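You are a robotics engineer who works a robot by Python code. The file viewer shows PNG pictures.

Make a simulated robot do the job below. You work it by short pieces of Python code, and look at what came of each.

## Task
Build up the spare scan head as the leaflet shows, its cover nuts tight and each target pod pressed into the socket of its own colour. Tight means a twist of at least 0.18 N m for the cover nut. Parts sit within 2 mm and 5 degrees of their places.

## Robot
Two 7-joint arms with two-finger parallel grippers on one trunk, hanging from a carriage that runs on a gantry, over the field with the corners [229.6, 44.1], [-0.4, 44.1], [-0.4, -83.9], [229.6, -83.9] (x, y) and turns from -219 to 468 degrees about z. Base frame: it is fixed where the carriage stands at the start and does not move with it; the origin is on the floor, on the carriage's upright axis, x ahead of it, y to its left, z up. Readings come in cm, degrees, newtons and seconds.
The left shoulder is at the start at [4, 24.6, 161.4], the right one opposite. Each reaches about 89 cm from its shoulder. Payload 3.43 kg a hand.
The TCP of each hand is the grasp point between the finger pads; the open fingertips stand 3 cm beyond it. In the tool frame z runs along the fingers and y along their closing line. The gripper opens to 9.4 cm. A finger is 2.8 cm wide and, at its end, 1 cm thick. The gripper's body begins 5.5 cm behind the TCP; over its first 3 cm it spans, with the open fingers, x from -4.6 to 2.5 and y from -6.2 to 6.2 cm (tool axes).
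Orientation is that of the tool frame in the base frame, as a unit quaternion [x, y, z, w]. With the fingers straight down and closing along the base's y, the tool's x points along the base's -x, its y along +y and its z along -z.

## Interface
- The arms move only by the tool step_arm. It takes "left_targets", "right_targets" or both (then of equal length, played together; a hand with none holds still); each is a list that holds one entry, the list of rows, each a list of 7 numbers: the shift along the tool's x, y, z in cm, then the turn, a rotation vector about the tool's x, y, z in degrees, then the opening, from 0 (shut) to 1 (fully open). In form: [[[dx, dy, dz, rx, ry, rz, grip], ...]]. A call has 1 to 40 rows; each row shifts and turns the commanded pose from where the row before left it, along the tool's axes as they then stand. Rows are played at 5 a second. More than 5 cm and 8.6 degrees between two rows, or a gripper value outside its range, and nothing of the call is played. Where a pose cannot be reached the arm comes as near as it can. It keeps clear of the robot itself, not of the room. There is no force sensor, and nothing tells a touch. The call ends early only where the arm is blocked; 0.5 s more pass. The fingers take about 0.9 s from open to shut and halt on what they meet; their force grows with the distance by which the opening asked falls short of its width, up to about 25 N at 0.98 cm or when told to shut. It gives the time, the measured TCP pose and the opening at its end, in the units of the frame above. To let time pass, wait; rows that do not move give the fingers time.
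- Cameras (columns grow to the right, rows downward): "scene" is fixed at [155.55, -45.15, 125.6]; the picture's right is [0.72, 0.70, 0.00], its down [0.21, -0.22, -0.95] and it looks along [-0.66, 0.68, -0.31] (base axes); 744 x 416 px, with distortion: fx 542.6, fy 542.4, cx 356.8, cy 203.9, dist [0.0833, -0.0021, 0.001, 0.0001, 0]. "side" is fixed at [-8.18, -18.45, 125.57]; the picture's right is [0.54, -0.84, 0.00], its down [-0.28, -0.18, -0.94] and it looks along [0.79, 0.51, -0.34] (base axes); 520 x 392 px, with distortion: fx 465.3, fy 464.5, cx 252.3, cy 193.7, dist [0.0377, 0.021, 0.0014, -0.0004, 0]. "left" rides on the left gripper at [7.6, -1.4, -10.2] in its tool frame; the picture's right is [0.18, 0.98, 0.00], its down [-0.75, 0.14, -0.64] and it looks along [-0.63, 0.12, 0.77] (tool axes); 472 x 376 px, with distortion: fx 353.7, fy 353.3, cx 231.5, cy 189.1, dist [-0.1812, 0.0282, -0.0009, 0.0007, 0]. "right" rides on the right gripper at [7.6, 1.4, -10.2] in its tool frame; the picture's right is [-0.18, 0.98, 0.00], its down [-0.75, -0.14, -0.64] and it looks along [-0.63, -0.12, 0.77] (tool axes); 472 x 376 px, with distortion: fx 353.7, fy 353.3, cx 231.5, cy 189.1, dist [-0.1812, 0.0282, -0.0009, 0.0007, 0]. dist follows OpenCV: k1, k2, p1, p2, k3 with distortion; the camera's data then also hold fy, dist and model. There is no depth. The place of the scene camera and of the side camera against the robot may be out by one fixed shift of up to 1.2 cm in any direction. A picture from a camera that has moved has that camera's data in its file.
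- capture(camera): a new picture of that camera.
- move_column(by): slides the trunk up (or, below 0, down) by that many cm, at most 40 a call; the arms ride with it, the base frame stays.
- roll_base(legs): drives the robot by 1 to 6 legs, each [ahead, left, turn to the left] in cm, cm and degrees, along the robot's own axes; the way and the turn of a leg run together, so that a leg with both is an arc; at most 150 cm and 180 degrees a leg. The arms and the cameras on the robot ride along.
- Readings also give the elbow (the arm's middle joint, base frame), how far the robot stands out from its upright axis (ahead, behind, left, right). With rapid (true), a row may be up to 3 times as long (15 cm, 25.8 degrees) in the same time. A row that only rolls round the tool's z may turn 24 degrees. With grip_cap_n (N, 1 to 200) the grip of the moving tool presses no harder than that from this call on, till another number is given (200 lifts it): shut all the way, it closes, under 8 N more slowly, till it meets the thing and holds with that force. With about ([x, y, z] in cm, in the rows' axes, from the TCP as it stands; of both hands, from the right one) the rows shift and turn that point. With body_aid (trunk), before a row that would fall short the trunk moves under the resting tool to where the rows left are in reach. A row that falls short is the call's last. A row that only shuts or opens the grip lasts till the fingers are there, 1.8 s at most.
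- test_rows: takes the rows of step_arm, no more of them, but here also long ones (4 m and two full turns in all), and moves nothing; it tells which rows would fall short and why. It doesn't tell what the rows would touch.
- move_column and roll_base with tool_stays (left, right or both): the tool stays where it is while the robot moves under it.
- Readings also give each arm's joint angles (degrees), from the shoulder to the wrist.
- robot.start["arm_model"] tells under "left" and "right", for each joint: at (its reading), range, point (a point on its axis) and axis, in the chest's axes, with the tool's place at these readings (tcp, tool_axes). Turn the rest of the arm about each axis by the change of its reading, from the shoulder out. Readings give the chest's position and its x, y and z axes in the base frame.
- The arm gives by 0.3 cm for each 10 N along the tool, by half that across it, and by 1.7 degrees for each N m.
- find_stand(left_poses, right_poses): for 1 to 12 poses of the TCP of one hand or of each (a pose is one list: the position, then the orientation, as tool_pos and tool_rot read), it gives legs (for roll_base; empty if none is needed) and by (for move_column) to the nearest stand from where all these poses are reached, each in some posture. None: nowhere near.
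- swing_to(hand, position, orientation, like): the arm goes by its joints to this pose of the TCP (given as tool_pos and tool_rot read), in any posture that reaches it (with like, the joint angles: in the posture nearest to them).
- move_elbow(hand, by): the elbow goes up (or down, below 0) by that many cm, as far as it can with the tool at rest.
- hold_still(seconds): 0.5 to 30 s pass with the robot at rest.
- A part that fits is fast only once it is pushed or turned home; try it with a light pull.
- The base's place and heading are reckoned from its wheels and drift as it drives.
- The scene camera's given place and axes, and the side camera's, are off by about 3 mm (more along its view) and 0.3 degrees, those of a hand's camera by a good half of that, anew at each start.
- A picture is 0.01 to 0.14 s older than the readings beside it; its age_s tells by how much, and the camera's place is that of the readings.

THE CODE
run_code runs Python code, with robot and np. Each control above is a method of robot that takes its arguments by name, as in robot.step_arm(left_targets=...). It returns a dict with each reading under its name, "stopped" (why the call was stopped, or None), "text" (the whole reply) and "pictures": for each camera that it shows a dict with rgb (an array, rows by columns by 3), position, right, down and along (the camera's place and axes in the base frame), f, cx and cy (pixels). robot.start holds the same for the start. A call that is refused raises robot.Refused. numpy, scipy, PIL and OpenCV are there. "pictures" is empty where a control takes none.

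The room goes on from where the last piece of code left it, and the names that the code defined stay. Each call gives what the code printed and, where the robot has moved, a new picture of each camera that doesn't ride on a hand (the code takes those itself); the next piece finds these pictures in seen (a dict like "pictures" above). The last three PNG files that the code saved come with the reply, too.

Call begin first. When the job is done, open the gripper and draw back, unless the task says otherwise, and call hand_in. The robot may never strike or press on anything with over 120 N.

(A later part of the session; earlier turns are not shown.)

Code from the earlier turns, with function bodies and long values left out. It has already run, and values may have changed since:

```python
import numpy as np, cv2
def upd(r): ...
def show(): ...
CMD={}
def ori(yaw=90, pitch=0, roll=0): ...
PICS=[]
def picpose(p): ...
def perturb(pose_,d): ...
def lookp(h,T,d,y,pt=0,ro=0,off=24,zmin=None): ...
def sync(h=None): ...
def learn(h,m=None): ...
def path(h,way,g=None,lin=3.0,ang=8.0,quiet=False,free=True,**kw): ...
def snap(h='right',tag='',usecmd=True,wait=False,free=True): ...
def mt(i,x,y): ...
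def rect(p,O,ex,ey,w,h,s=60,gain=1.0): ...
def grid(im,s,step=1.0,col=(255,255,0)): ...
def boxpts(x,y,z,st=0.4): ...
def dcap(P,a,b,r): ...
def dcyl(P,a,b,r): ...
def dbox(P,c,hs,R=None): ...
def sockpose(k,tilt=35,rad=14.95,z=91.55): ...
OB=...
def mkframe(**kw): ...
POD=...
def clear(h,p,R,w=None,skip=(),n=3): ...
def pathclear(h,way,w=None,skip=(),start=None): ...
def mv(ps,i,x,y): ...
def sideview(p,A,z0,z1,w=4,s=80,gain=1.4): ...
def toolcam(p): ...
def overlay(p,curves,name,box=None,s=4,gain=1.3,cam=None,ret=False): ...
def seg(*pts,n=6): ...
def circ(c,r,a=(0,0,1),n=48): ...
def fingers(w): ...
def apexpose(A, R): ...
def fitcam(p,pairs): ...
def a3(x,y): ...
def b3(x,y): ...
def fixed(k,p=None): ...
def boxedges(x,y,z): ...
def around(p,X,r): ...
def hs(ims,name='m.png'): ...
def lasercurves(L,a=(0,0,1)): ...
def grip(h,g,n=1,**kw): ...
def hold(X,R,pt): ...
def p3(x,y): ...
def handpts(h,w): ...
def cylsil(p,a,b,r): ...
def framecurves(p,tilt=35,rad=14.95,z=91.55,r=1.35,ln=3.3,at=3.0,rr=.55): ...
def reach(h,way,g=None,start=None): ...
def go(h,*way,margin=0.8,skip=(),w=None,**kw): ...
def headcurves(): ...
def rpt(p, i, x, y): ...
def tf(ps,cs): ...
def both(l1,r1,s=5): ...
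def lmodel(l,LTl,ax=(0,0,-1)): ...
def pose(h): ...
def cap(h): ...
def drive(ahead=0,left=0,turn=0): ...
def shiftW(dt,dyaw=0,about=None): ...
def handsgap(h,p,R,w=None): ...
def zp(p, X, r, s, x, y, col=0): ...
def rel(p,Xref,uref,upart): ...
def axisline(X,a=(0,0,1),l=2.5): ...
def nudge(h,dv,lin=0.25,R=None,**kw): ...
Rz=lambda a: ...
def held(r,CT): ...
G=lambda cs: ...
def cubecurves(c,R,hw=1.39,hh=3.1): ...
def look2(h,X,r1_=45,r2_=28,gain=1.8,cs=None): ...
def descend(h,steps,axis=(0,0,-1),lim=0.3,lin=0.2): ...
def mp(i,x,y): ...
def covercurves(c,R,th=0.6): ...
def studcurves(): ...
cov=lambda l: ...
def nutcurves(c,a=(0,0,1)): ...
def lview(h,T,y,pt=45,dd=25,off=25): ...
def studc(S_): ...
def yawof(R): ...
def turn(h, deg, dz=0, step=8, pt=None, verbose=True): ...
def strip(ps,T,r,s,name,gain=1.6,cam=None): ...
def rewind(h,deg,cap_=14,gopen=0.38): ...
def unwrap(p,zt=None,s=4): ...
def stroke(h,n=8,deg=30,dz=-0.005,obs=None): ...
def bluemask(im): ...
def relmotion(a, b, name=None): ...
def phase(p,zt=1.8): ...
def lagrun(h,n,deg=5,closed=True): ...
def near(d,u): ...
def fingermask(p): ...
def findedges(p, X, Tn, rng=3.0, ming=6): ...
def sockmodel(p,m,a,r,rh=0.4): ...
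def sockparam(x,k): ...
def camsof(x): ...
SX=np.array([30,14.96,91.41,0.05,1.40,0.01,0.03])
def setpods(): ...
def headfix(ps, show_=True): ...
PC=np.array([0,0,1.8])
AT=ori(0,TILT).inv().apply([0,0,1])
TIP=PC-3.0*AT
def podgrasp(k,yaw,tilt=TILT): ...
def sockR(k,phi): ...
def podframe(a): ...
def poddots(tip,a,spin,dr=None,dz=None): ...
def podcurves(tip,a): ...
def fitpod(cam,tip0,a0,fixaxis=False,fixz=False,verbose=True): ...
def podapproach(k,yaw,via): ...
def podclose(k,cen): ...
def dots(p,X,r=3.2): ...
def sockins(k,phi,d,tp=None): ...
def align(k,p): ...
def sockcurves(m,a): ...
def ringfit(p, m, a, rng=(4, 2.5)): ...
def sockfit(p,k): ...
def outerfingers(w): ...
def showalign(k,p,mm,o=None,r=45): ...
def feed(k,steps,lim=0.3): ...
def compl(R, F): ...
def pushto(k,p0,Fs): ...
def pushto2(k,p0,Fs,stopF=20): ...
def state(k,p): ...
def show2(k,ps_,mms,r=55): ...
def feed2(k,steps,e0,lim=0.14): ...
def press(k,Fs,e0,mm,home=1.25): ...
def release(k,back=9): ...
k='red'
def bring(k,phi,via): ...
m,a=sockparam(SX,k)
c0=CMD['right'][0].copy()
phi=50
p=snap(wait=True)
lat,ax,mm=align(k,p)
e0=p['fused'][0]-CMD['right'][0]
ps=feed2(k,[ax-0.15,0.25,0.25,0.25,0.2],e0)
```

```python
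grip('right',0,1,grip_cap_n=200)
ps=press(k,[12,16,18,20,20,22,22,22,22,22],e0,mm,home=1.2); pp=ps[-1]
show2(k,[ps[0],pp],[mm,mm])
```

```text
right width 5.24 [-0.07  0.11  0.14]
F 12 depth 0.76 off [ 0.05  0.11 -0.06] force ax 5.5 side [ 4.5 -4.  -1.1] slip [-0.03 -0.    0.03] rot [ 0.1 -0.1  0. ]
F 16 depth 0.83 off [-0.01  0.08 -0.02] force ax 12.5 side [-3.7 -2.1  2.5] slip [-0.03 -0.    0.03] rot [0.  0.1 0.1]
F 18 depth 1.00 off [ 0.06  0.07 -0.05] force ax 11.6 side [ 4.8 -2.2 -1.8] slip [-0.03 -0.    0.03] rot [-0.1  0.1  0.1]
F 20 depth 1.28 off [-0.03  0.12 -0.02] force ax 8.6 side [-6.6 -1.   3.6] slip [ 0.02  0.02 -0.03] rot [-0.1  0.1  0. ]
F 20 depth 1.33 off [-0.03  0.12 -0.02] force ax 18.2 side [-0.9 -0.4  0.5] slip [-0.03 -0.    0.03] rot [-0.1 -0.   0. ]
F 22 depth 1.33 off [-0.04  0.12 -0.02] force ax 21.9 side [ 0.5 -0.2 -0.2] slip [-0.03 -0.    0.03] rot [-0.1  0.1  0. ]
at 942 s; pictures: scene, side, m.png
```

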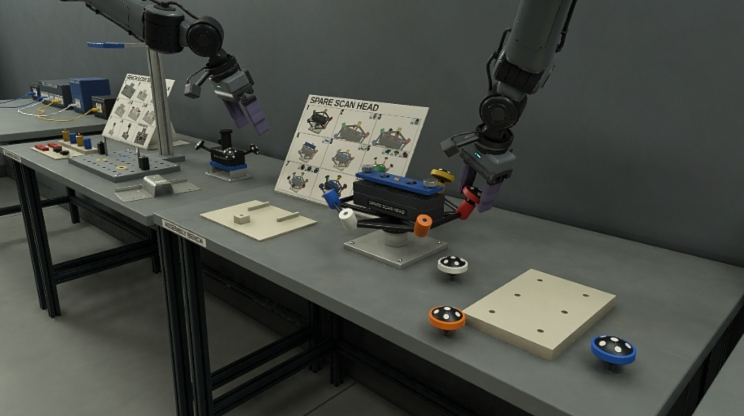

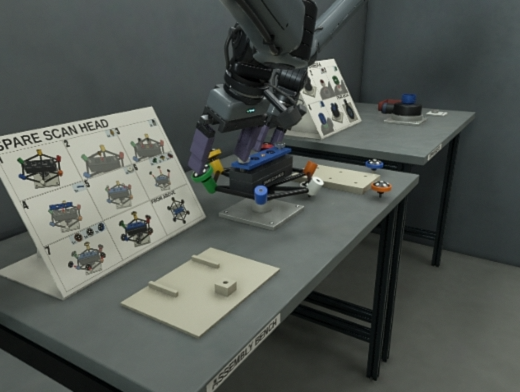

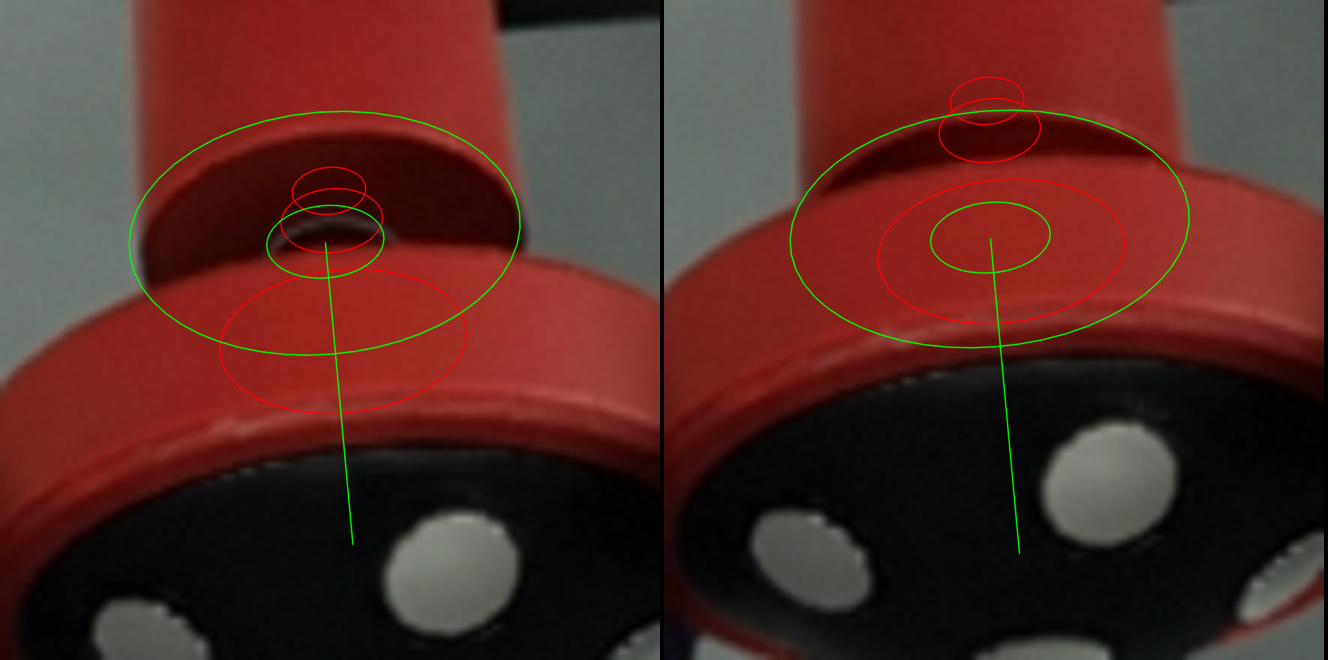

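```python
ps=press(k,[4,-4,-5,3],e0,mm,home=9)
p=release(k); overlay(p,[],'a.png',around(p,m+2*a,66),4,gain=1.2)
mo,ao=sockparam(SX,'orange'); OB['in_orange']=('cyl',mo+0.2*ao,mo+3.3*ao,2.72)
for yaw in (90,105,120,135,150,165,180,195,210):
    pg,Rg=podgrasp('white',yaw); zt=Rg.apply([0,0,1])
    print('white',yaw,clear('right',pg,Rg,7.3,('pod_white','table','pod_orange'))[:2],clear('right',pg-6*zt,Rg,7.3,('pod_white','table','pod_orange'))[:1],reach('right',[((110,36,106),ori(120,15)),(pg-9*zt,Rg),(pg,Rg)])[0])
OB.pop('in_orange')
for kk in ('orange','blue'):
  for yaw in (75,90,105,120,150):
    pg,Rg=podgrasp(kk,yaw); zt=Rg.apply([0,0,1])
    print(kk,yaw,clear('right',pg,Rg,7.3,('pod_'+kk,'table'))[:2],reach('right',[((110,30,106),ori(100,15)),(pg-9*zt,Rg),(pg,Rg)])[0])
```

```text
F 4 depth 1.28 off [-0.08  0.12  0.01] force ax 5.2 side [-4.8 -0.6  2.6] slip [-0.03 -0.    0.03] rot [ 0.2 -0.3 -0.1]
F -4 depth 1.34 off [-0.03  0.11 -0.02] force ax -6.5 side [ 2.7 -1.5 -0.9] slip [-0.02 -0.    0.02] rot [ 0.2 -0.5 -0.2]
F -5 depth 1.34 off [-0.03  0.11 -0.02] force ax -5.1 side [-0.1 -0.   0.1] slip [-0.02 -0.    0.02] rot [ 0.2 -0.5 -0.2]
F 3 depth 1.31 off [-0.04  0.13 -0.01] force ax 4.6 side [-0.3  2.3 -0.5] slip [-0.01  0.    0.01] rot [ 0.  -0.3 -0.1]
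right width 5.82 [ 0.05  0.02 -0.06]
right width 7.33 [ 0.06  0.   -0.06]
right at [102.77  44.06 102.7 ] err [-0.04 -0.09 -0.11] rot [ 0.1  -0.31 -0.03] w 7.33
pod tip [98.01 45.76 90.29] axis [0.43 0.27 0.86] tilt [-0.08  0.91] n 5 maxres 0.06
depth 1.2945226100644296 lat [-0.01 -0.    0.  ]
white 90 [(-1.54, 'body', 'in_orange'), (-1.09, 'fing', 's_orange')] [(-1.54, 'fing', 'in_orange')] True
white 105 [(-1.55, 'body', 'in_orange'), (-0.91, 'body', 's_orange')] [(-1.44, 'fing', 'in_orange')] True
white 120 [(-1.53, 'body', 'in_orange'), (0.01, 'body', 's_orange')] [(-0.32, 'fing', 'in_orange')] True
white 135 [(-1.27, 'body', 'in_orange'), (0.93, 'fing', 'in_orange')] [(0.89, 'fing', 'in_orange')] True
white 150 [(-1.03, 'body', 'in_orange'), (2.04, 'body', 's_orange')] [(2.03, 'fing', 'in_orange')] True
white 165 [(0.02, 'body', 'in_orange'), (2.91, 'body', 's_orange')] [(3.11, 'fing', 'in_orange')] True
white 180 [(0.94, 'body', 'in_orange'), (3.64, 'body', 's_orange')] [(4.02, 'fing', 'in_orange')] True
white 195 [(1.68, 'body', 'in_orange'), (4.09, 'body', 's_orange')] [(4.8, 'fing', 'in_orange')] True
white 210 [(2.15, 'body', 'in_orange'), (3.67, 'fing', 'ring_orange')] [(4.21, 'fing', 'ring_orange')] True
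orange 75 [(3.49, 'fing', 'rack'), (10.54, 'body', 'rack')] True
orange 90 [(3.28, 'fing', 'rack'), (10.71, 'body', 'rack')] True
orange 105 [(2.17, 'fing', 'rack'), (9.83, 'body', 'rack')] True
orange 120 [(1.32, 'fing', 'rack'), (8.95, 'body', 'rack')] True
orange 150 [(0.53, 'fing', 'rack'), (6.8, 'body', 'rack')] True
blue 75 [(1.52, 'fing', 'rack'), (6.37, 'body', 'rack')] True
blue 90 [(1.69, 'fing', 'rack'), (6.62, 'body', 'rack')] True
blue 105 [(1.66, 'fing', 'rack'), (7.37, 'body', 'rack')] True
blue 120 [(1.68, 'fing', 'rack'), (8.31, 'body', 'rack')] True
blue 150 [(2.67, 'fing', 'rack'), (10.0, 'body', 'rack')] False
at 948 s; pictures: scene, side, a.png
```

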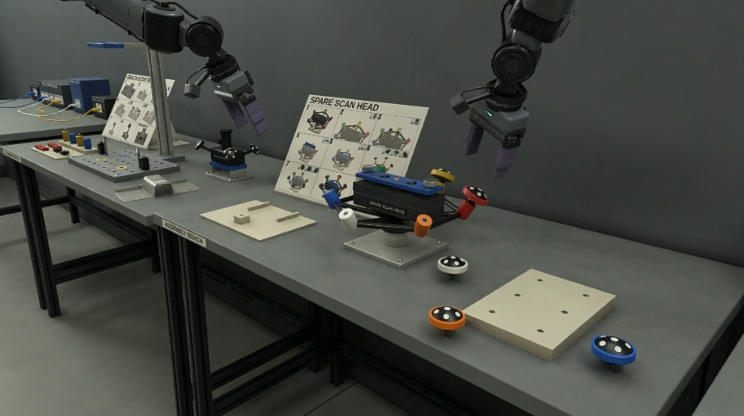

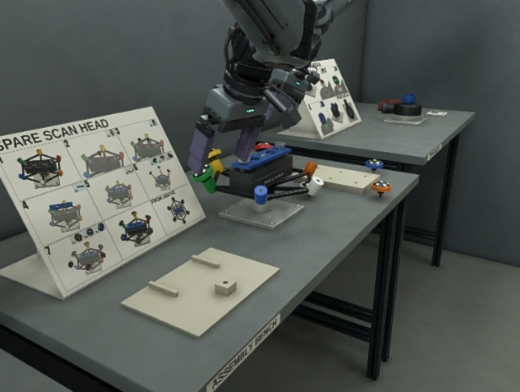

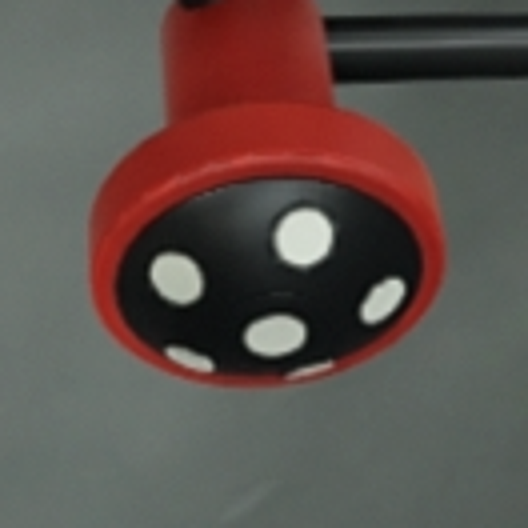

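```python
k='orange'
out,cen=podapproach(k,88,[((108,38,106),ori(85,10)),((114,18,103),ori(88,22))])
```

```text
right at [113.85  12.29  92.38] err [ 0.03 -0.04 -0.16] rot [ 0.25  0.09 -0.05] w 7.33
pod tip [113.87  17.26  80.03] axis [-0.  0.  1.] tilt [-0.01  0.  ] n 5 maxres 0.07
right at [113.72  14.38  88.52] err [-0.05  0.07 -0.04] rot [ 0.07  0.12 -0.12] w 7.33
pod tip [113.8   17.23  80.03] axis [-0.  0.  1.] tilt [-0.01  0.01] n 5 maxres 0.09
right at [113.81  16.39  84.42] err [ 0.04  0.   -0.17] rot [-0.    0.2  -0.11] w 7.33
pod tip [1.22 0.03 4.44] axis [-0.46  0.   -0.89] tilt [-0.43  0.07] n 4 maxres 0.08
rim centre in tool [-0.17  0.03  1.78]
at 956 s; pictures: scene, side, m.png
```

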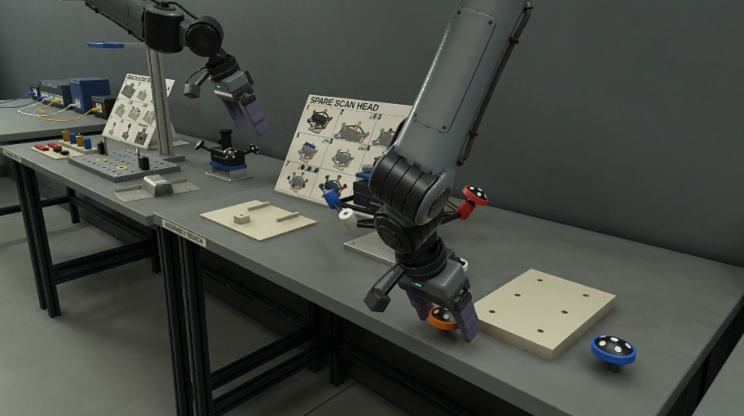

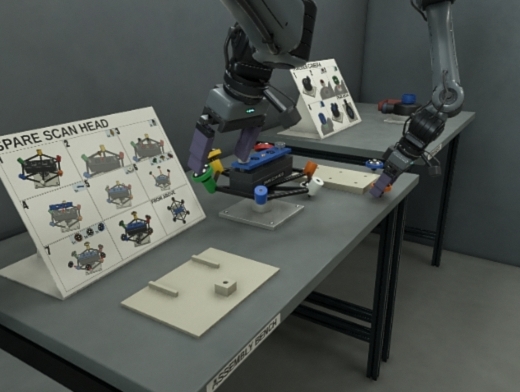

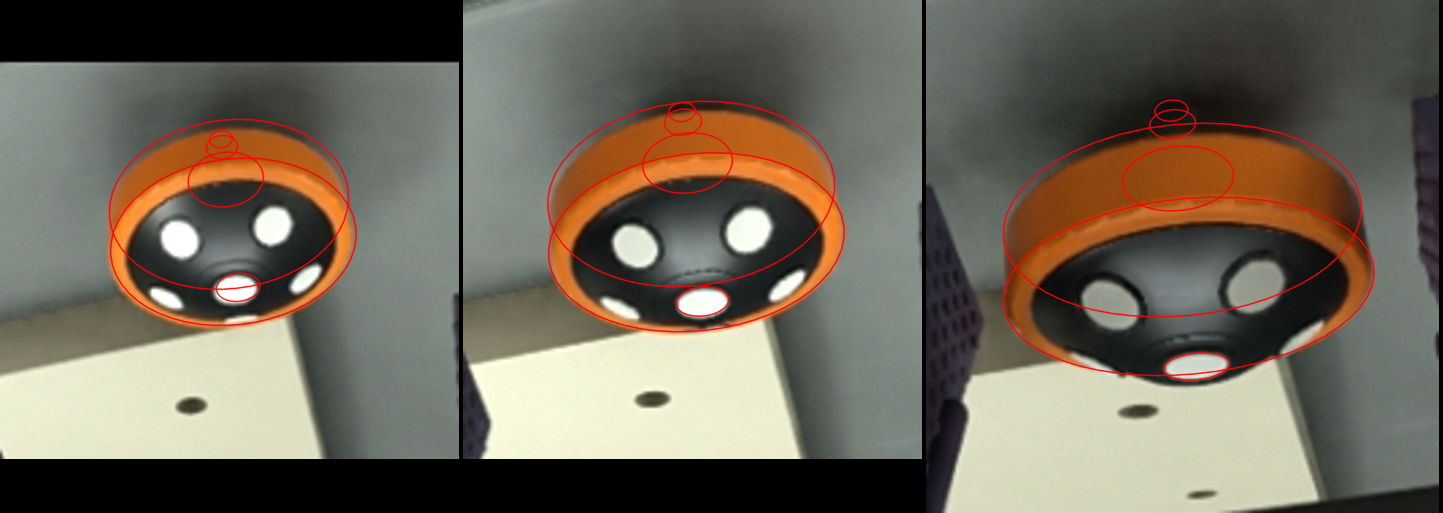

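```python
nudge('right',[0,0.05,0.15])
t1=podclose(k,cen)
tipT,axT,_=fitpod(toolcam(PICS[-1]),TIP,AT,fixaxis=True)
m,a=sockparam(SX,k); c0=CMD['right'][0].copy()
for phi in (90,105,120,135,150,180):
    q6,R=sockins(k,phi,6); q,_=sockins(k,phi,-2)
    via=[(c0+np.array([0,0,8]),CMD['right'][1]),((110,22,101),ori(100,35))]
    print(phi,R.apply([0,0,1]).round(2),clear('right',q,R,7.3,('s_'+k,))[0],reach('right',via+[(q6+np.array([0,0,3]),R),(q6,R),(q,R),(q-9*R.apply([0,0,1]),R)]))
```

```text
right at [113.84  16.39  84.64] err [ 0.06 -0.03 -0.07] rot [-0.02  0.01 -0.12] w 7.33
right width 5.91 [ 0.03  0.01 -0.08]
right width 5.33 [ 0.04 -0.   -0.08]
right width 5.26 [ 0.04 -0.   -0.08]
pod tip [ 1.34 -0.04  4.49] axis [-0.47  0.   -0.88] tilt [-0.06  0.17] n 3 maxres 0.00
right at [113.82  16.39  85.6 ] err [ 0.04 -0.03 -0.11] rot [-0.02  0.01 -0.12] w 5.3
pod tip [ 1.34 -0.04  4.48] axis [-0.47  0.   -0.88] tilt [-0.06  0.17] n 3 maxres 0.00
pod tip [ 1.35 -0.03  4.48] axis [-0.47  0.   -0.88] tilt [-0.  0.] n 3 maxres 0.05
90 [-0.15  0.63 -0.76] (1.6, 'fing', 'body') (True, 'every row is in reach')
105 [-0.25  0.67 -0.7 ] (2.32, 'fing', 'body') (True, 'every row is in reach')
120 [-0.36  0.67 -0.65] (2.84, 'fing', 'ring_white') (True, 'every row is in reach')
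135 [-0.47  0.65 -0.6 ] (2.62, 'fing', 'ring_white') (True, 'every row is in reach')
150 [-0.57  0.6  -0.56] (2.61, 'fing', 'ring_white') (True, 'every row is in reach')
180 [-0.73  0.42 -0.53] (3.17, 'fing', 'ring_white') (True, 'every row is in reach')
at 962 s; pictures: scene, side, m.png
```

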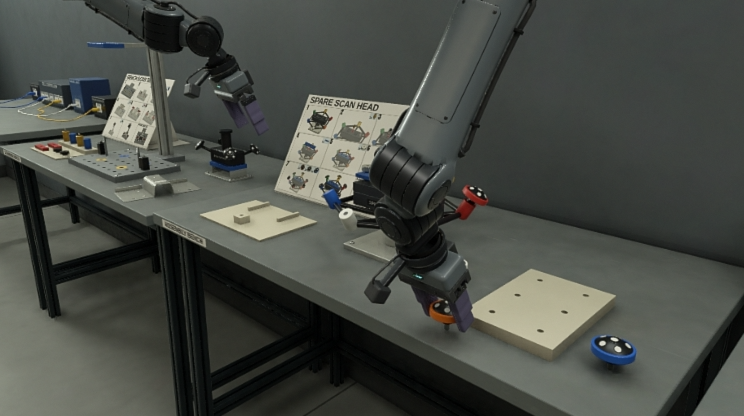

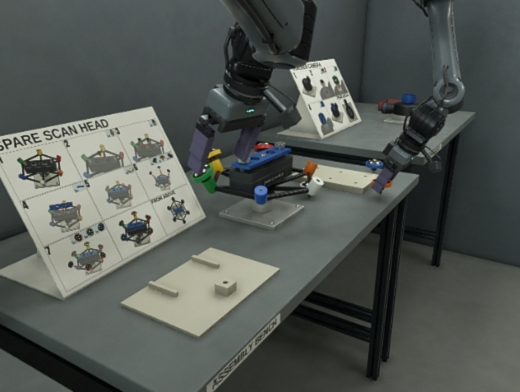

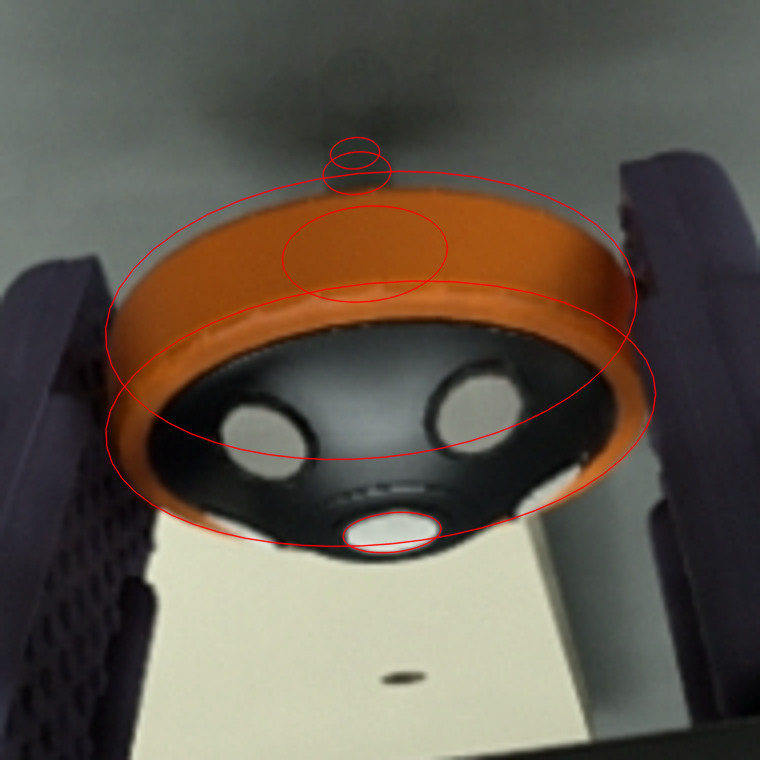

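```python
phi=122
lat,ax,mm=bring(k,phi,[(c0+np.array([0,0,8]),None,1.5),((110,22,101),ori(100,35))]); show()
```

```text
right at [103.09  27.74 100.31] err [-0.03  0.13 -0.04] rot [-0.16  0.02 -0.13] w 5.3
right at [101.71  28.53  97.23] err [ 0.1   0.05 -0.09] rot [-0.18  0.08 -0.01] w 5.3
pod tip [ 1.29 -0.04  4.52] axis [-0.46  0.   -0.89] tilt [-0.35  0.09] n 5 maxres 0.21
socket shift [-0.02  0.    0.01] n 44 tip above 2.50 lateral [ 0.08  0.04 -0.03] in tool [-0.03 -0.09  0.01] angle 0.1
right at [100.85  28.92  95.74] err [ 0.02 -0.01 -0.02] rot [-0.18  0.08 -0.01] w 5.3
pod tip [ 1.28 -0.04  4.53] axis [-0.46  0.   -0.89] tilt [-0.37  0.09] n 5 maxres 0.20
socket shift [0.03 0.01 0.  ] n 37 tip above 0.68 lateral [-0.02 -0.02  0.01] in tool [ 0.01  0.02 -0.01] angle 0.1
left [ 51.89  25.77 105.82] z [ 0.07  0.42 -0.91] y [-0.99  0.17  0.  ] w 9.4 q [-14.7, 58.2, -68.9, 134.4, 42.0, -59.1, 30.2] elb [20.18, 6.07, 134.6]
right [100.86  28.96  95.79] z [-0.37  0.67 -0.64] y [-0.9  -0.09  0.42] w 5.3 q [18.0, 63.1, -112.2, 100.6, 49.1, -9.3, 83.8] elb [125.73, 14.4, 137.17]
base [71.97, 6.22, 90.2] chest [71.96, 6.1, 154.39] t 968.6
at 969 s; pictures: scene, side, m.png
```

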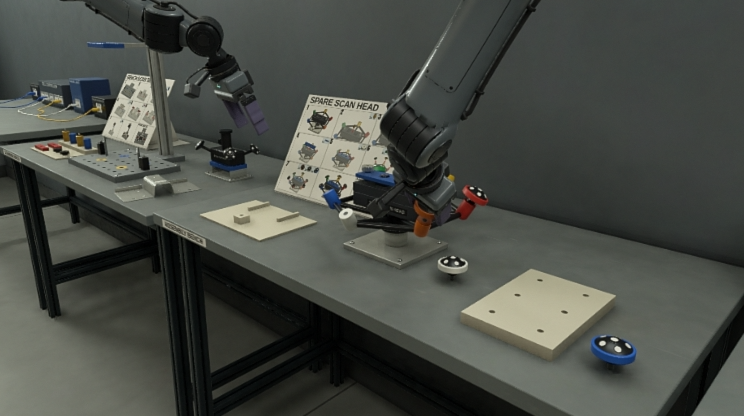

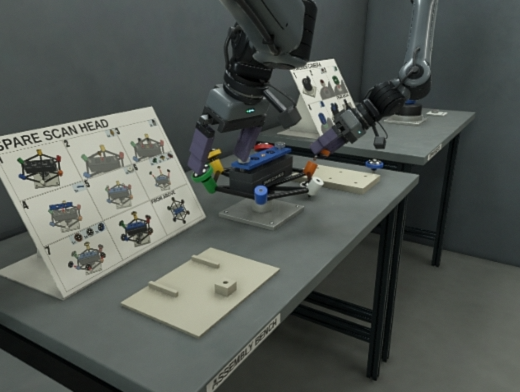

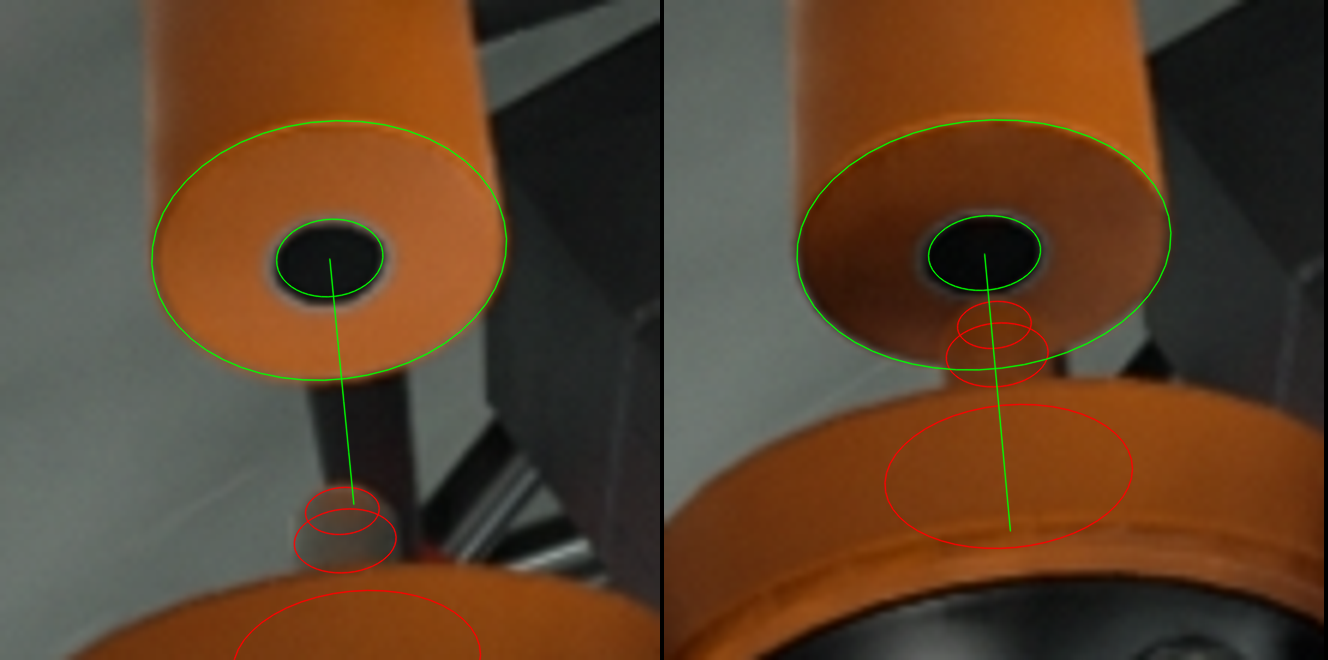

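```python
p=PICS[-1]; e0=p['fused'][0]-CMD['right'][0]; print('e0',e0)
ps0=feed2(k,[ax-0.15,0.25,0.25,0.25,0.2],e0)
t,R=ps0[-1]['fused']; dep=-(t+R.apply(tipT)-mm)@a
if dep>0.33:
    grip('right',0,1,grip_cap_n=200)
    ps=press(k,[12,16,18,20,20,22,22,22,22,22],e0,mm,home=1.2); pp=ps[-1]
    show2(k,[ps[0],pp],[mm,mm])
else: show2(k,[ps0[0],ps0[-1]],[mm,mm])
```

```text
e0 [0.   0.01 0.  ]
depth -0.14 lag -0.01 lat [0.   0.07 0.02] slip [-0.04 -0.01  0.03] w 5.3
depth 0.06 lag 0.04 lat [ 0.03 -0.01 -0.02] slip [-0.04 -0.01  0.04] w 5.3
depth 0.24 lag 0.11 lat [-0.08 -0.    0.04] slip [-0.03 -0.    0.02] w 5.3
depth 0.41 lag 0.19 lat [ 0.06 -0.03 -0.04] slip [-0.03 -0.    0.02] w 5.3
right width 5.27 [ 0.01 -0.03  0.11]
F 12 depth 0.77 off [0.01 0.03 0.01] force ax -0.3 side [ 3.2 -1.3 -2. ] slip [-0.04 -0.    0.03] rot [ 0.2  0.3 -0.1]
F 16 depth 0.97 off [0.01 0.02 0.  ] force ax 7.6 side [ 1.1 -3.7 -1.6] slip [-0.03 -0.    0.03] rot [ 0.3  0.5 -0. ]
F 18 depth 1.13 off [-0.07  0.04  0.05] force ax 12.0 side [-5.  -0.7  2.3] slip [-0.04 -0.    0.03] rot [ 0.2  0.6 -0.1]
F 20 depth 1.32 off [-0.02  0.05  0.03] force ax 12.3 side [ 1.8 -2.1 -1.5] slip [-0.03 -0.    0.03] rot [ 0.2  0.4 -0.1]
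F 20 depth 1.32 off [-0.02  0.05  0.02] force ax 20.2 side [ 0.6  0.6 -0.1] slip [-0.04 -0.    0.03] rot [ 0.2  0.4 -0.1]
at 976 s; pictures: scene, side, m.png
```

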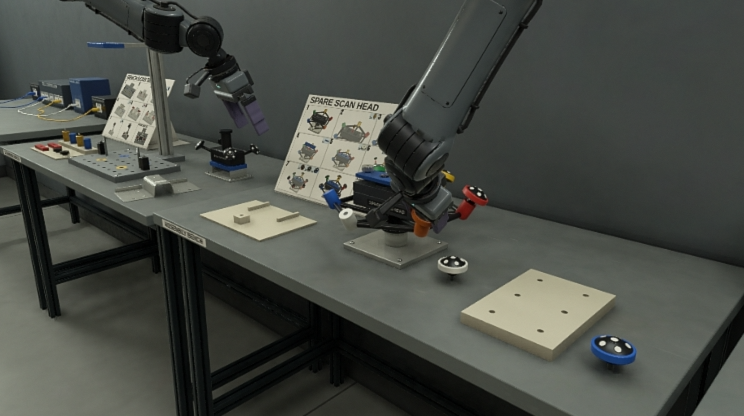

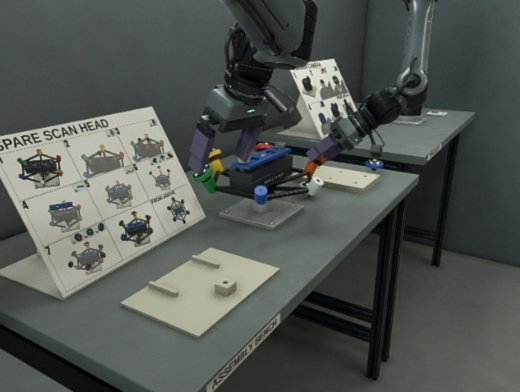

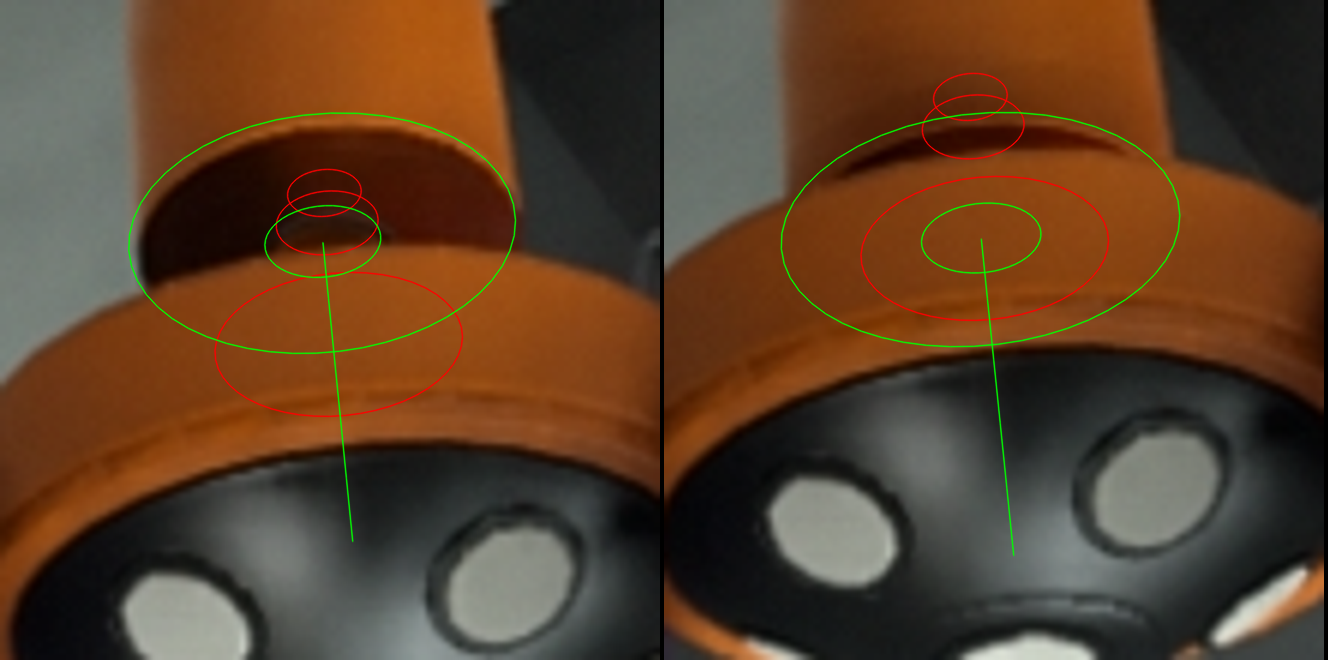

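```python
ps=press(k,[24,4,-4,-5,3],e0,mm,home=9)
p=release(k); overlay(p,[],'a.png',around(p,m+2*a,66),4,gain=1.2)
k='white'
for yaw in (195,205,215,225):
    pg,Rg=podgrasp(k,yaw); zt=Rg.apply([0,0,1])
    way=[((110,26,102),ori(140,35)),((113,36,101),ori(yaw,28)),(pg-9*zt,Rg),(pg,Rg)]
    print(yaw,clear('right',pg,Rg,7.3,('pod_white','table'))[:3],pathclear('right',[(np.array(x[0],float),x[1]) for x in way],7.3,('pod_white','table')),reach('right',way))
```

```text
F 24 depth 1.32 off [-0.03  0.05  0.03] force ax 24.0 side [-0.2 -0.2  0. ] slip [-0.04 -0.    0.04] rot [ 0.3  0.5 -0. ]
F 4 depth 1.37 off [-0.04  0.03  0.03] force ax 2.0 side [-2.4 -1.2  0.8] slip [-0.04 -0.01  0.04] rot [ 0.1  0.2 -0.1]
F -4 depth 1.36 off [-0.05  0.03  0.03] force ax -3.9 side [-0.6  0.1  0.3] slip [-0.05 -0.01  0.04] rot [ 0.1  0.2 -0. ]
F -5 depth 1.28 off [-0.02  0.02  0.01] force ax -1.7 side [ 1.4  0.6 -0.5] slip [-0.04 -0.01  0.04] rot [ 0.1  0.1 -0.1]
F 3 depth 1.27 off [-0.02  0.02  0.02] force ax 3.2 side [-0.1  0.1  0.1] slip [-0.03 -0.01  0.02] rot [ 0.1  0.1 -0.1]
right width 5.83 [-0.1   0.09 -0.11]
right width 7.36 [-0.05  0.01 -0.01]
right at [103.26  23.59  99.64] err [-0.03  0.16 -0.12] rot [ 0.1   0.04 -0.17] w 7.36
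pod tip [98.03 31.47 90.28] axis [ 0.43 -0.25  0.87] tilt [-0.43 -0.24] n 6 maxres 0.15
depth 1.302345339892541 lat [0.   0.01 0.  ]
195 [(1.68, 'body', 'in_orange'), (4.09, 'body', 's_orange'), (4.52, 'body', 'in_red')] (1.68, 'body', 'in_orange') (True, 'every row is in reach')
205 [(2.03, 'body', 'in_orange'), (4.05, 'body', 'in_red'), (4.06, 'fing', 'ring_orange')] (2.03, 'body', 'in_orange') (True, 'every row is in reach')
215 [(2.23, 'body', 'in_orange'), (3.29, 'fing', 'ring_orange'), (3.39, 'body', 'ring_orange')] (2.23, 'body', 'in_orange') (True, 'every row is in reach')
225 [(2.24, 'body', 'in_orange'), (2.55, 'body', 'ring_orange'), (2.56, 'fing', 'ring_orange')] (2.24, 'body', 'in_orange') (True, 'every row is in reach')
at 982 s; pictures: scene, side, a.png
```

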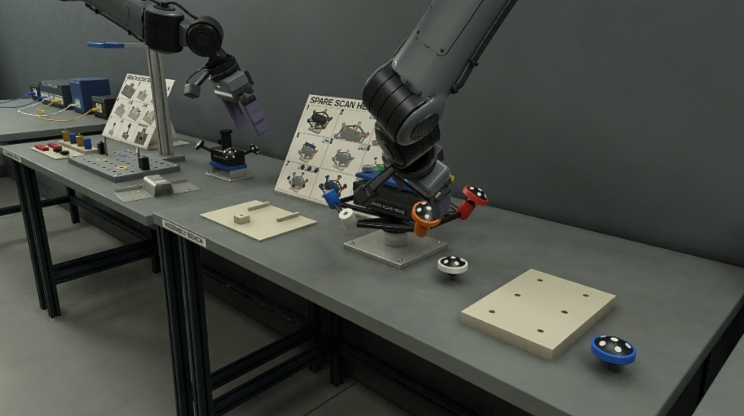

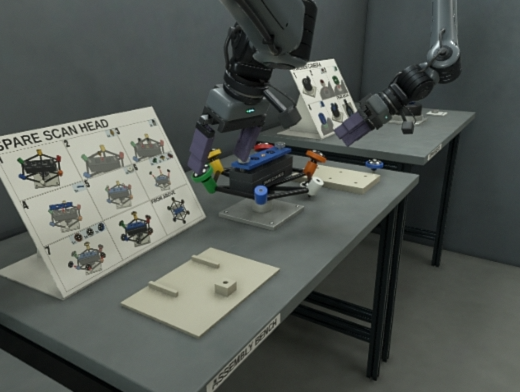

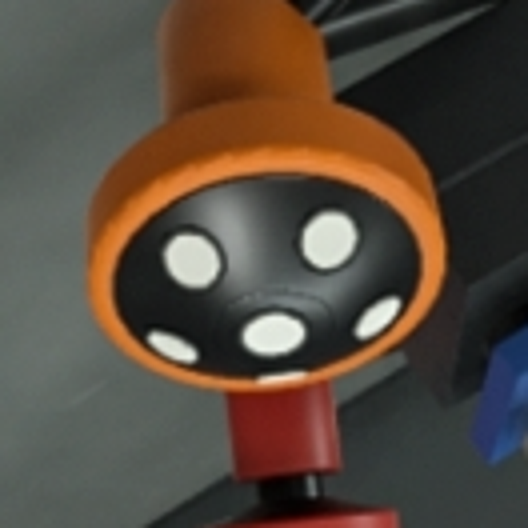

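```python
yaw=208
pg,Rg=podgrasp(k,yaw); zt=Rg.apply([0,0,1])
go('right',((110,26,102),ori(140,35)),((113,36,101),ori(yaw,28)),(pg-9*zt,Rg),g=0.78,ang=7)
p=snap(wait=True); tip,a_,sp=fitpod(p,np.r_[POD[k],80],[0,0,1],True,True); print(POD[k])
overlay(p,podcurves(tip,a_),'m.png',around(p,np.r_[POD[k],83],85),3.5); show()
```

```text
right at [107.64  36.31  92.39] err [-0.23 -0.06 -0.15] rot [ 0.01 -0.21  0.06] w 7.36
pod tip [103.32  34.05  80.07] axis [ 0. -0.  1.] tilt [ 0.01 -0.  ] n 4 maxres 0.14
[103.39  33.99]
left [ 51.88  25.82 105.69] z [ 0.07  0.42 -0.91] y [-0.99  0.17  0.  ] w 9.4 q [-14.8, 58.4, -69.0, 134.8, 42.3, -59.2, 29.9] elb [20.21, 5.93, 134.07]
right [107.68  36.29  92.38] z [-0.41 -0.22 -0.88] y [ 0.47 -0.88  0.  ] w 7.36 q [50.4, 56.0, -106.9, 76.7, -40.8, 17.1, -9.2] elb [123.24, 26.07, 139.77]
base [71.97, 6.22, 90.2] chest [72.09, 6.05, 154.2] t 987.7
at 988 s; pictures: scene, side, m.png
```

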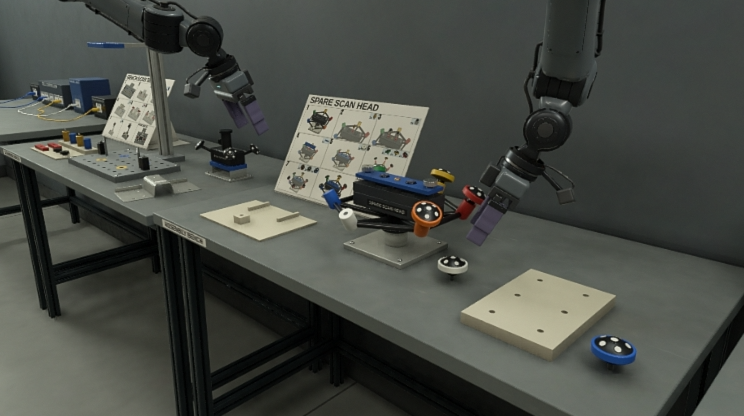

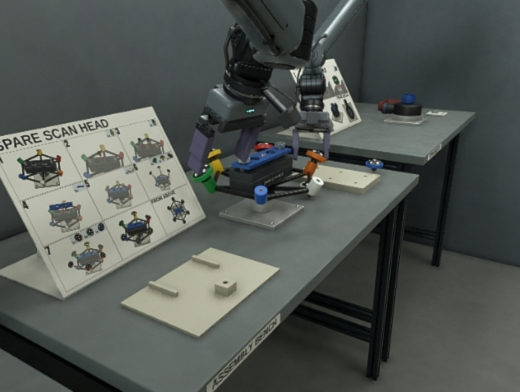

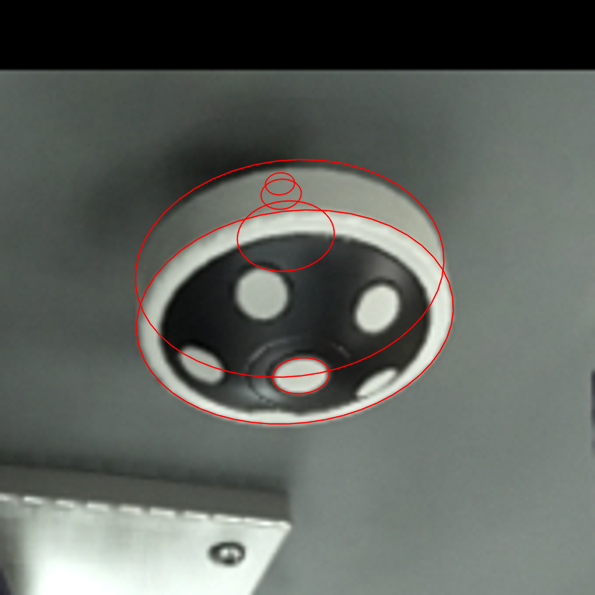

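```python
POD[k]=tip[:2]; setpods(); pg,Rg=podgrasp(k,yaw); out=[p]
go('right',(pg-4.5*zt,Rg),lin=1.5,margin=0.3); p=snap(wait=True); out.append(p)
tip,a_,sp=fitpod(p,np.r_[POD[k],80],[0,0,1],True,True); assert np.linalg.norm(tip[:2]-POD[k])<0.35
POD[k]=tip[:2]; setpods(); pg,Rg=podgrasp(k,yaw)
go('right',(pg,Rg),lin=0.9,margin=0.3,skip=('pod_'+k,)); p=snap(wait=True)
tc=toolcam(p); t,a_,sp=fitpod(tc,TIP,AT); cen=t+3*a_; print('rim centre',cen)
hs([overlay(out[1],podcurves(np.r_[POD[k],80],[0,0,1]),None,around(out[1],np.r_[POD[k],83],85),3,ret=True),overlay(p,podcurves(t,a_),None,around(tc,PC,95),3,cam=tc,ret=True)])
```

```text
right at [105.94  35.45  88.48] err [ 0.02  0.01 -0.08] rot [ 0.01 -0.21  0.06] w 7.36
pod tip [103.33  33.97  80.  ] axis [ 0. -0.  1.] tilt [ 0.01 -0.  ] n 4 maxres 0.12
right at [103.98  34.4   84.64] err [-0.09  0.03  0.05] rot [ 0.01 -0.21  0.06] w 7.36
pod tip [ 1.4  -0.02  4.49] axis [-0.46 -0.   -0.89] tilt [-0.61 -0.09] n 3 maxres 0.00
rim centre [ 0.02 -0.03  1.83]
at 991 s; pictures: scene, side, m.png
```

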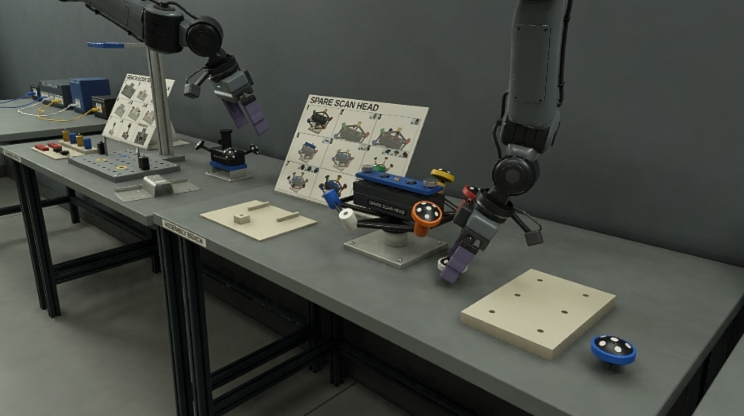

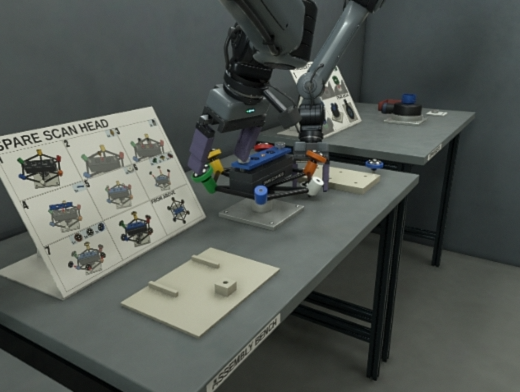

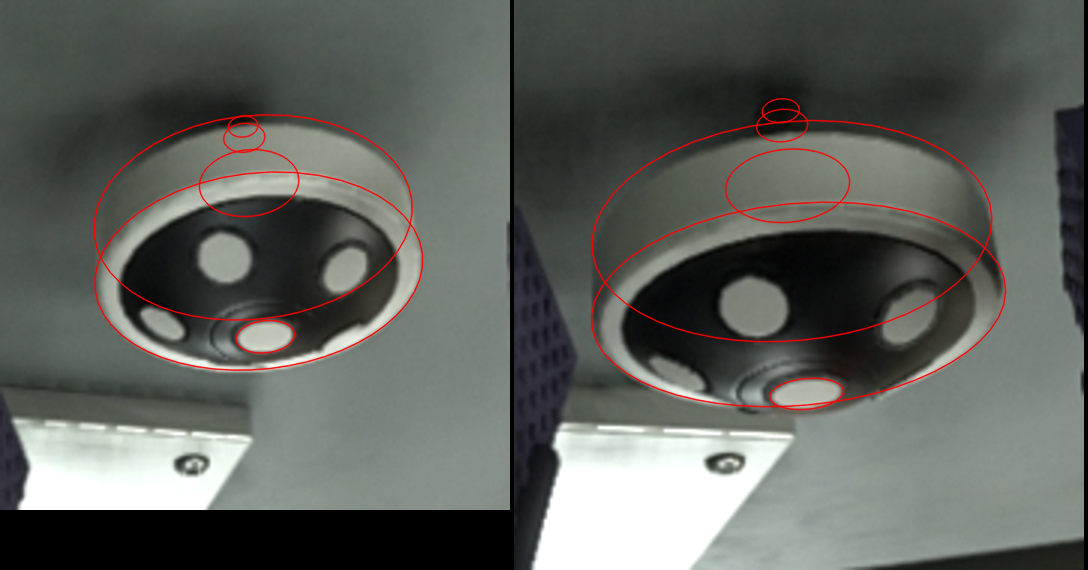

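```python
t1=podclose(k,cen)
tipT,axT,_=fitpod(toolcam(PICS[-1]),TIP,AT,fixaxis=True)
m,a=sockparam(SX,k); c0=CMD['right'][0].copy(); R0_=CMD['right'][1]
for phi in (0,-30,-60,-90,-120,-150,180):
    q6,R=sockins(k,phi,6); q,_=sockins(k,phi,-2)
    via=[(c0+np.array([7,2,5]),R0_),((113,34,103),R0_),((104,20,105),ori(200 if phi>-100 and phi<90 else 170,20))]
    print(phi,R.apply([0,0,1]).round(2),clear('right',q,R,7.3,('s_'+k,))[0],reach('right',via+[(q6+np.array([0,0,3]),R),(q6,R),(q,R),(q-9*R.apply([0,0,1]),R)]))
```

```text
right width 5.95 [-0.08  0.01 -0.  ]
right width 5.32 [-0.08  0.01 -0.  ]
right width 5.28 [-0.08  0.01 -0.  ]
Traceback (most recent call last):
  File "code144", line 1, in <module>
    t1=podclose(k,cen)
  File "code105", line 5, in podclose
    a=snap(free=False); t0=fitpod(toolcam(a),TIP,AT)
                           ~~~~~~^^^^^^^^^^^^^^^^^^^
  File "code104", line 25, in fitpod
    tip,a,sp=mk(best[1])
                ~~~~^^^
TypeError: 'NoneType' object is not subscriptable
at 994 s; pictures: scene, side
```

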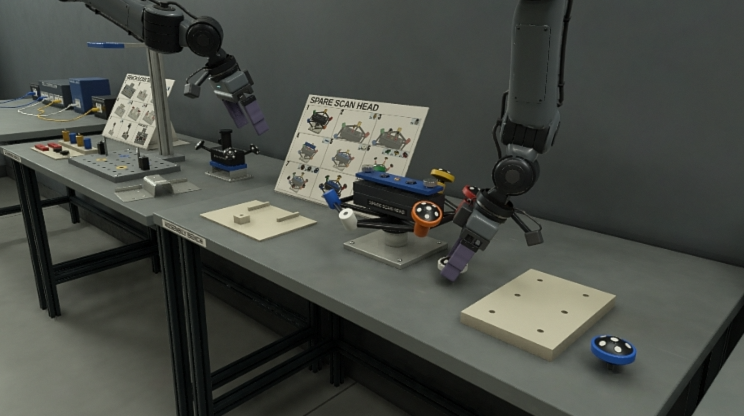

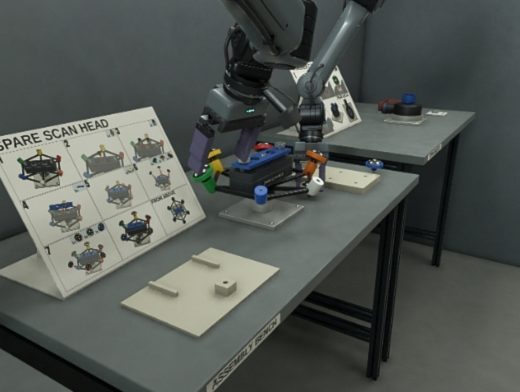

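```python
p=PICS[-1]; tc=toolcam(p); print(dots(tc,TIP+4.1*AT,2.9))
overlay(p,podcurves(t,a_),'m.png',around(tc,PC,95),4,cam=tc)
```

```text
[[231.12 180.04]
 [213.47 151.35]]
at 994 s; pictures: m.png
```

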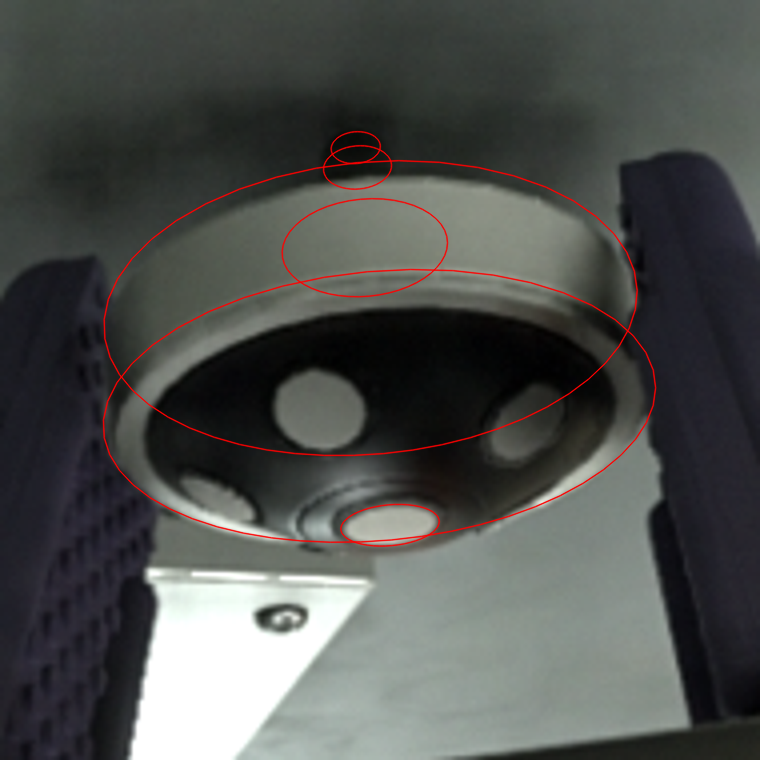

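```python
_fitpod=fitpod
def fitpod(cam,tip0,a0,*ar,**kw):
    try: return _fitpod(cam,tip0,a0,*ar,**kw)
    except Exception as e:
        print('[no dot fit]',end=' '); return np.array(tip0,float),np.array(a0,float),0
OB.pop('pod_'+k); POD.pop(k)
nudge('right',[0.6,0.3,1.0],lin=0.5); upd(robot.hold_still(seconds=1.5)); b=snap(); fitpod(toolcam(b),TIP,AT)
tipT=np.array([1.42,-0.035,4.48]); axT=np.array(AT,float)
tc=toolcam(b); overlay(b,podcurves(tipT,axT),'m.png',around(tc,PC,95),4,cam=tc)
m,a=sockparam(SX,k); c0=CMD['right'][0].copy(); R0_=CMD['right'][1]
for phi in (0,-30,-60,-90,-120,-150,180):
    q6,R=sockins(k,phi,6); q,_=sockins(k,phi,-2)
    via=[(c0+np.array([7,2,5]),R0_),((113,34,103),R0_),((104,20,105),ori(200 if phi>-100 and phi<90 else 170,20))]
    print(phi,R.apply([0,0,1]).round(2),clear('right',q,R,7.3,('s_'+k,))[0],reach('right',via+[(q6+np.array([0,0,3]),R),(q6,R),(q,R),(q-9*R.apply([0,0,1]),R)]))
```

```text
right at [104.67  34.68  85.67] err [0.01 0.   0.06] rot [ 0.01 -0.26  0.05] w 5.28
[no dot fit] 0 [-0.    0.03 -1.  ] (2.71, 'fing', 'ring_blue') (True, 'every row is in reach')
-30 [-0.24  0.09 -0.97] (2.7, 'fing', 'ring_blue') (True, 'every row is in reach')
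-60 [-0.41  0.24 -0.88] (3.32, 'fing', 'ring_blue') (True, 'every row is in reach')
-90 [-0.47  0.44 -0.76] (3.51, 'fing', 'ring_white') (True, 'every row is in reach')
-120 [-0.41  0.64 -0.65] (2.85, 'fing', 'ring_white') (True, 'every row is in reach')
-150 [-0.24  0.79 -0.56] (2.63, 'fing', 'ring_white') (True, 'every row is in reach')
180 [-0.    0.85 -0.53] (3.15, 'fing', 'ring_white') (True, 'every row is in reach')
at 996 s; pictures: scene, side, m.png
```

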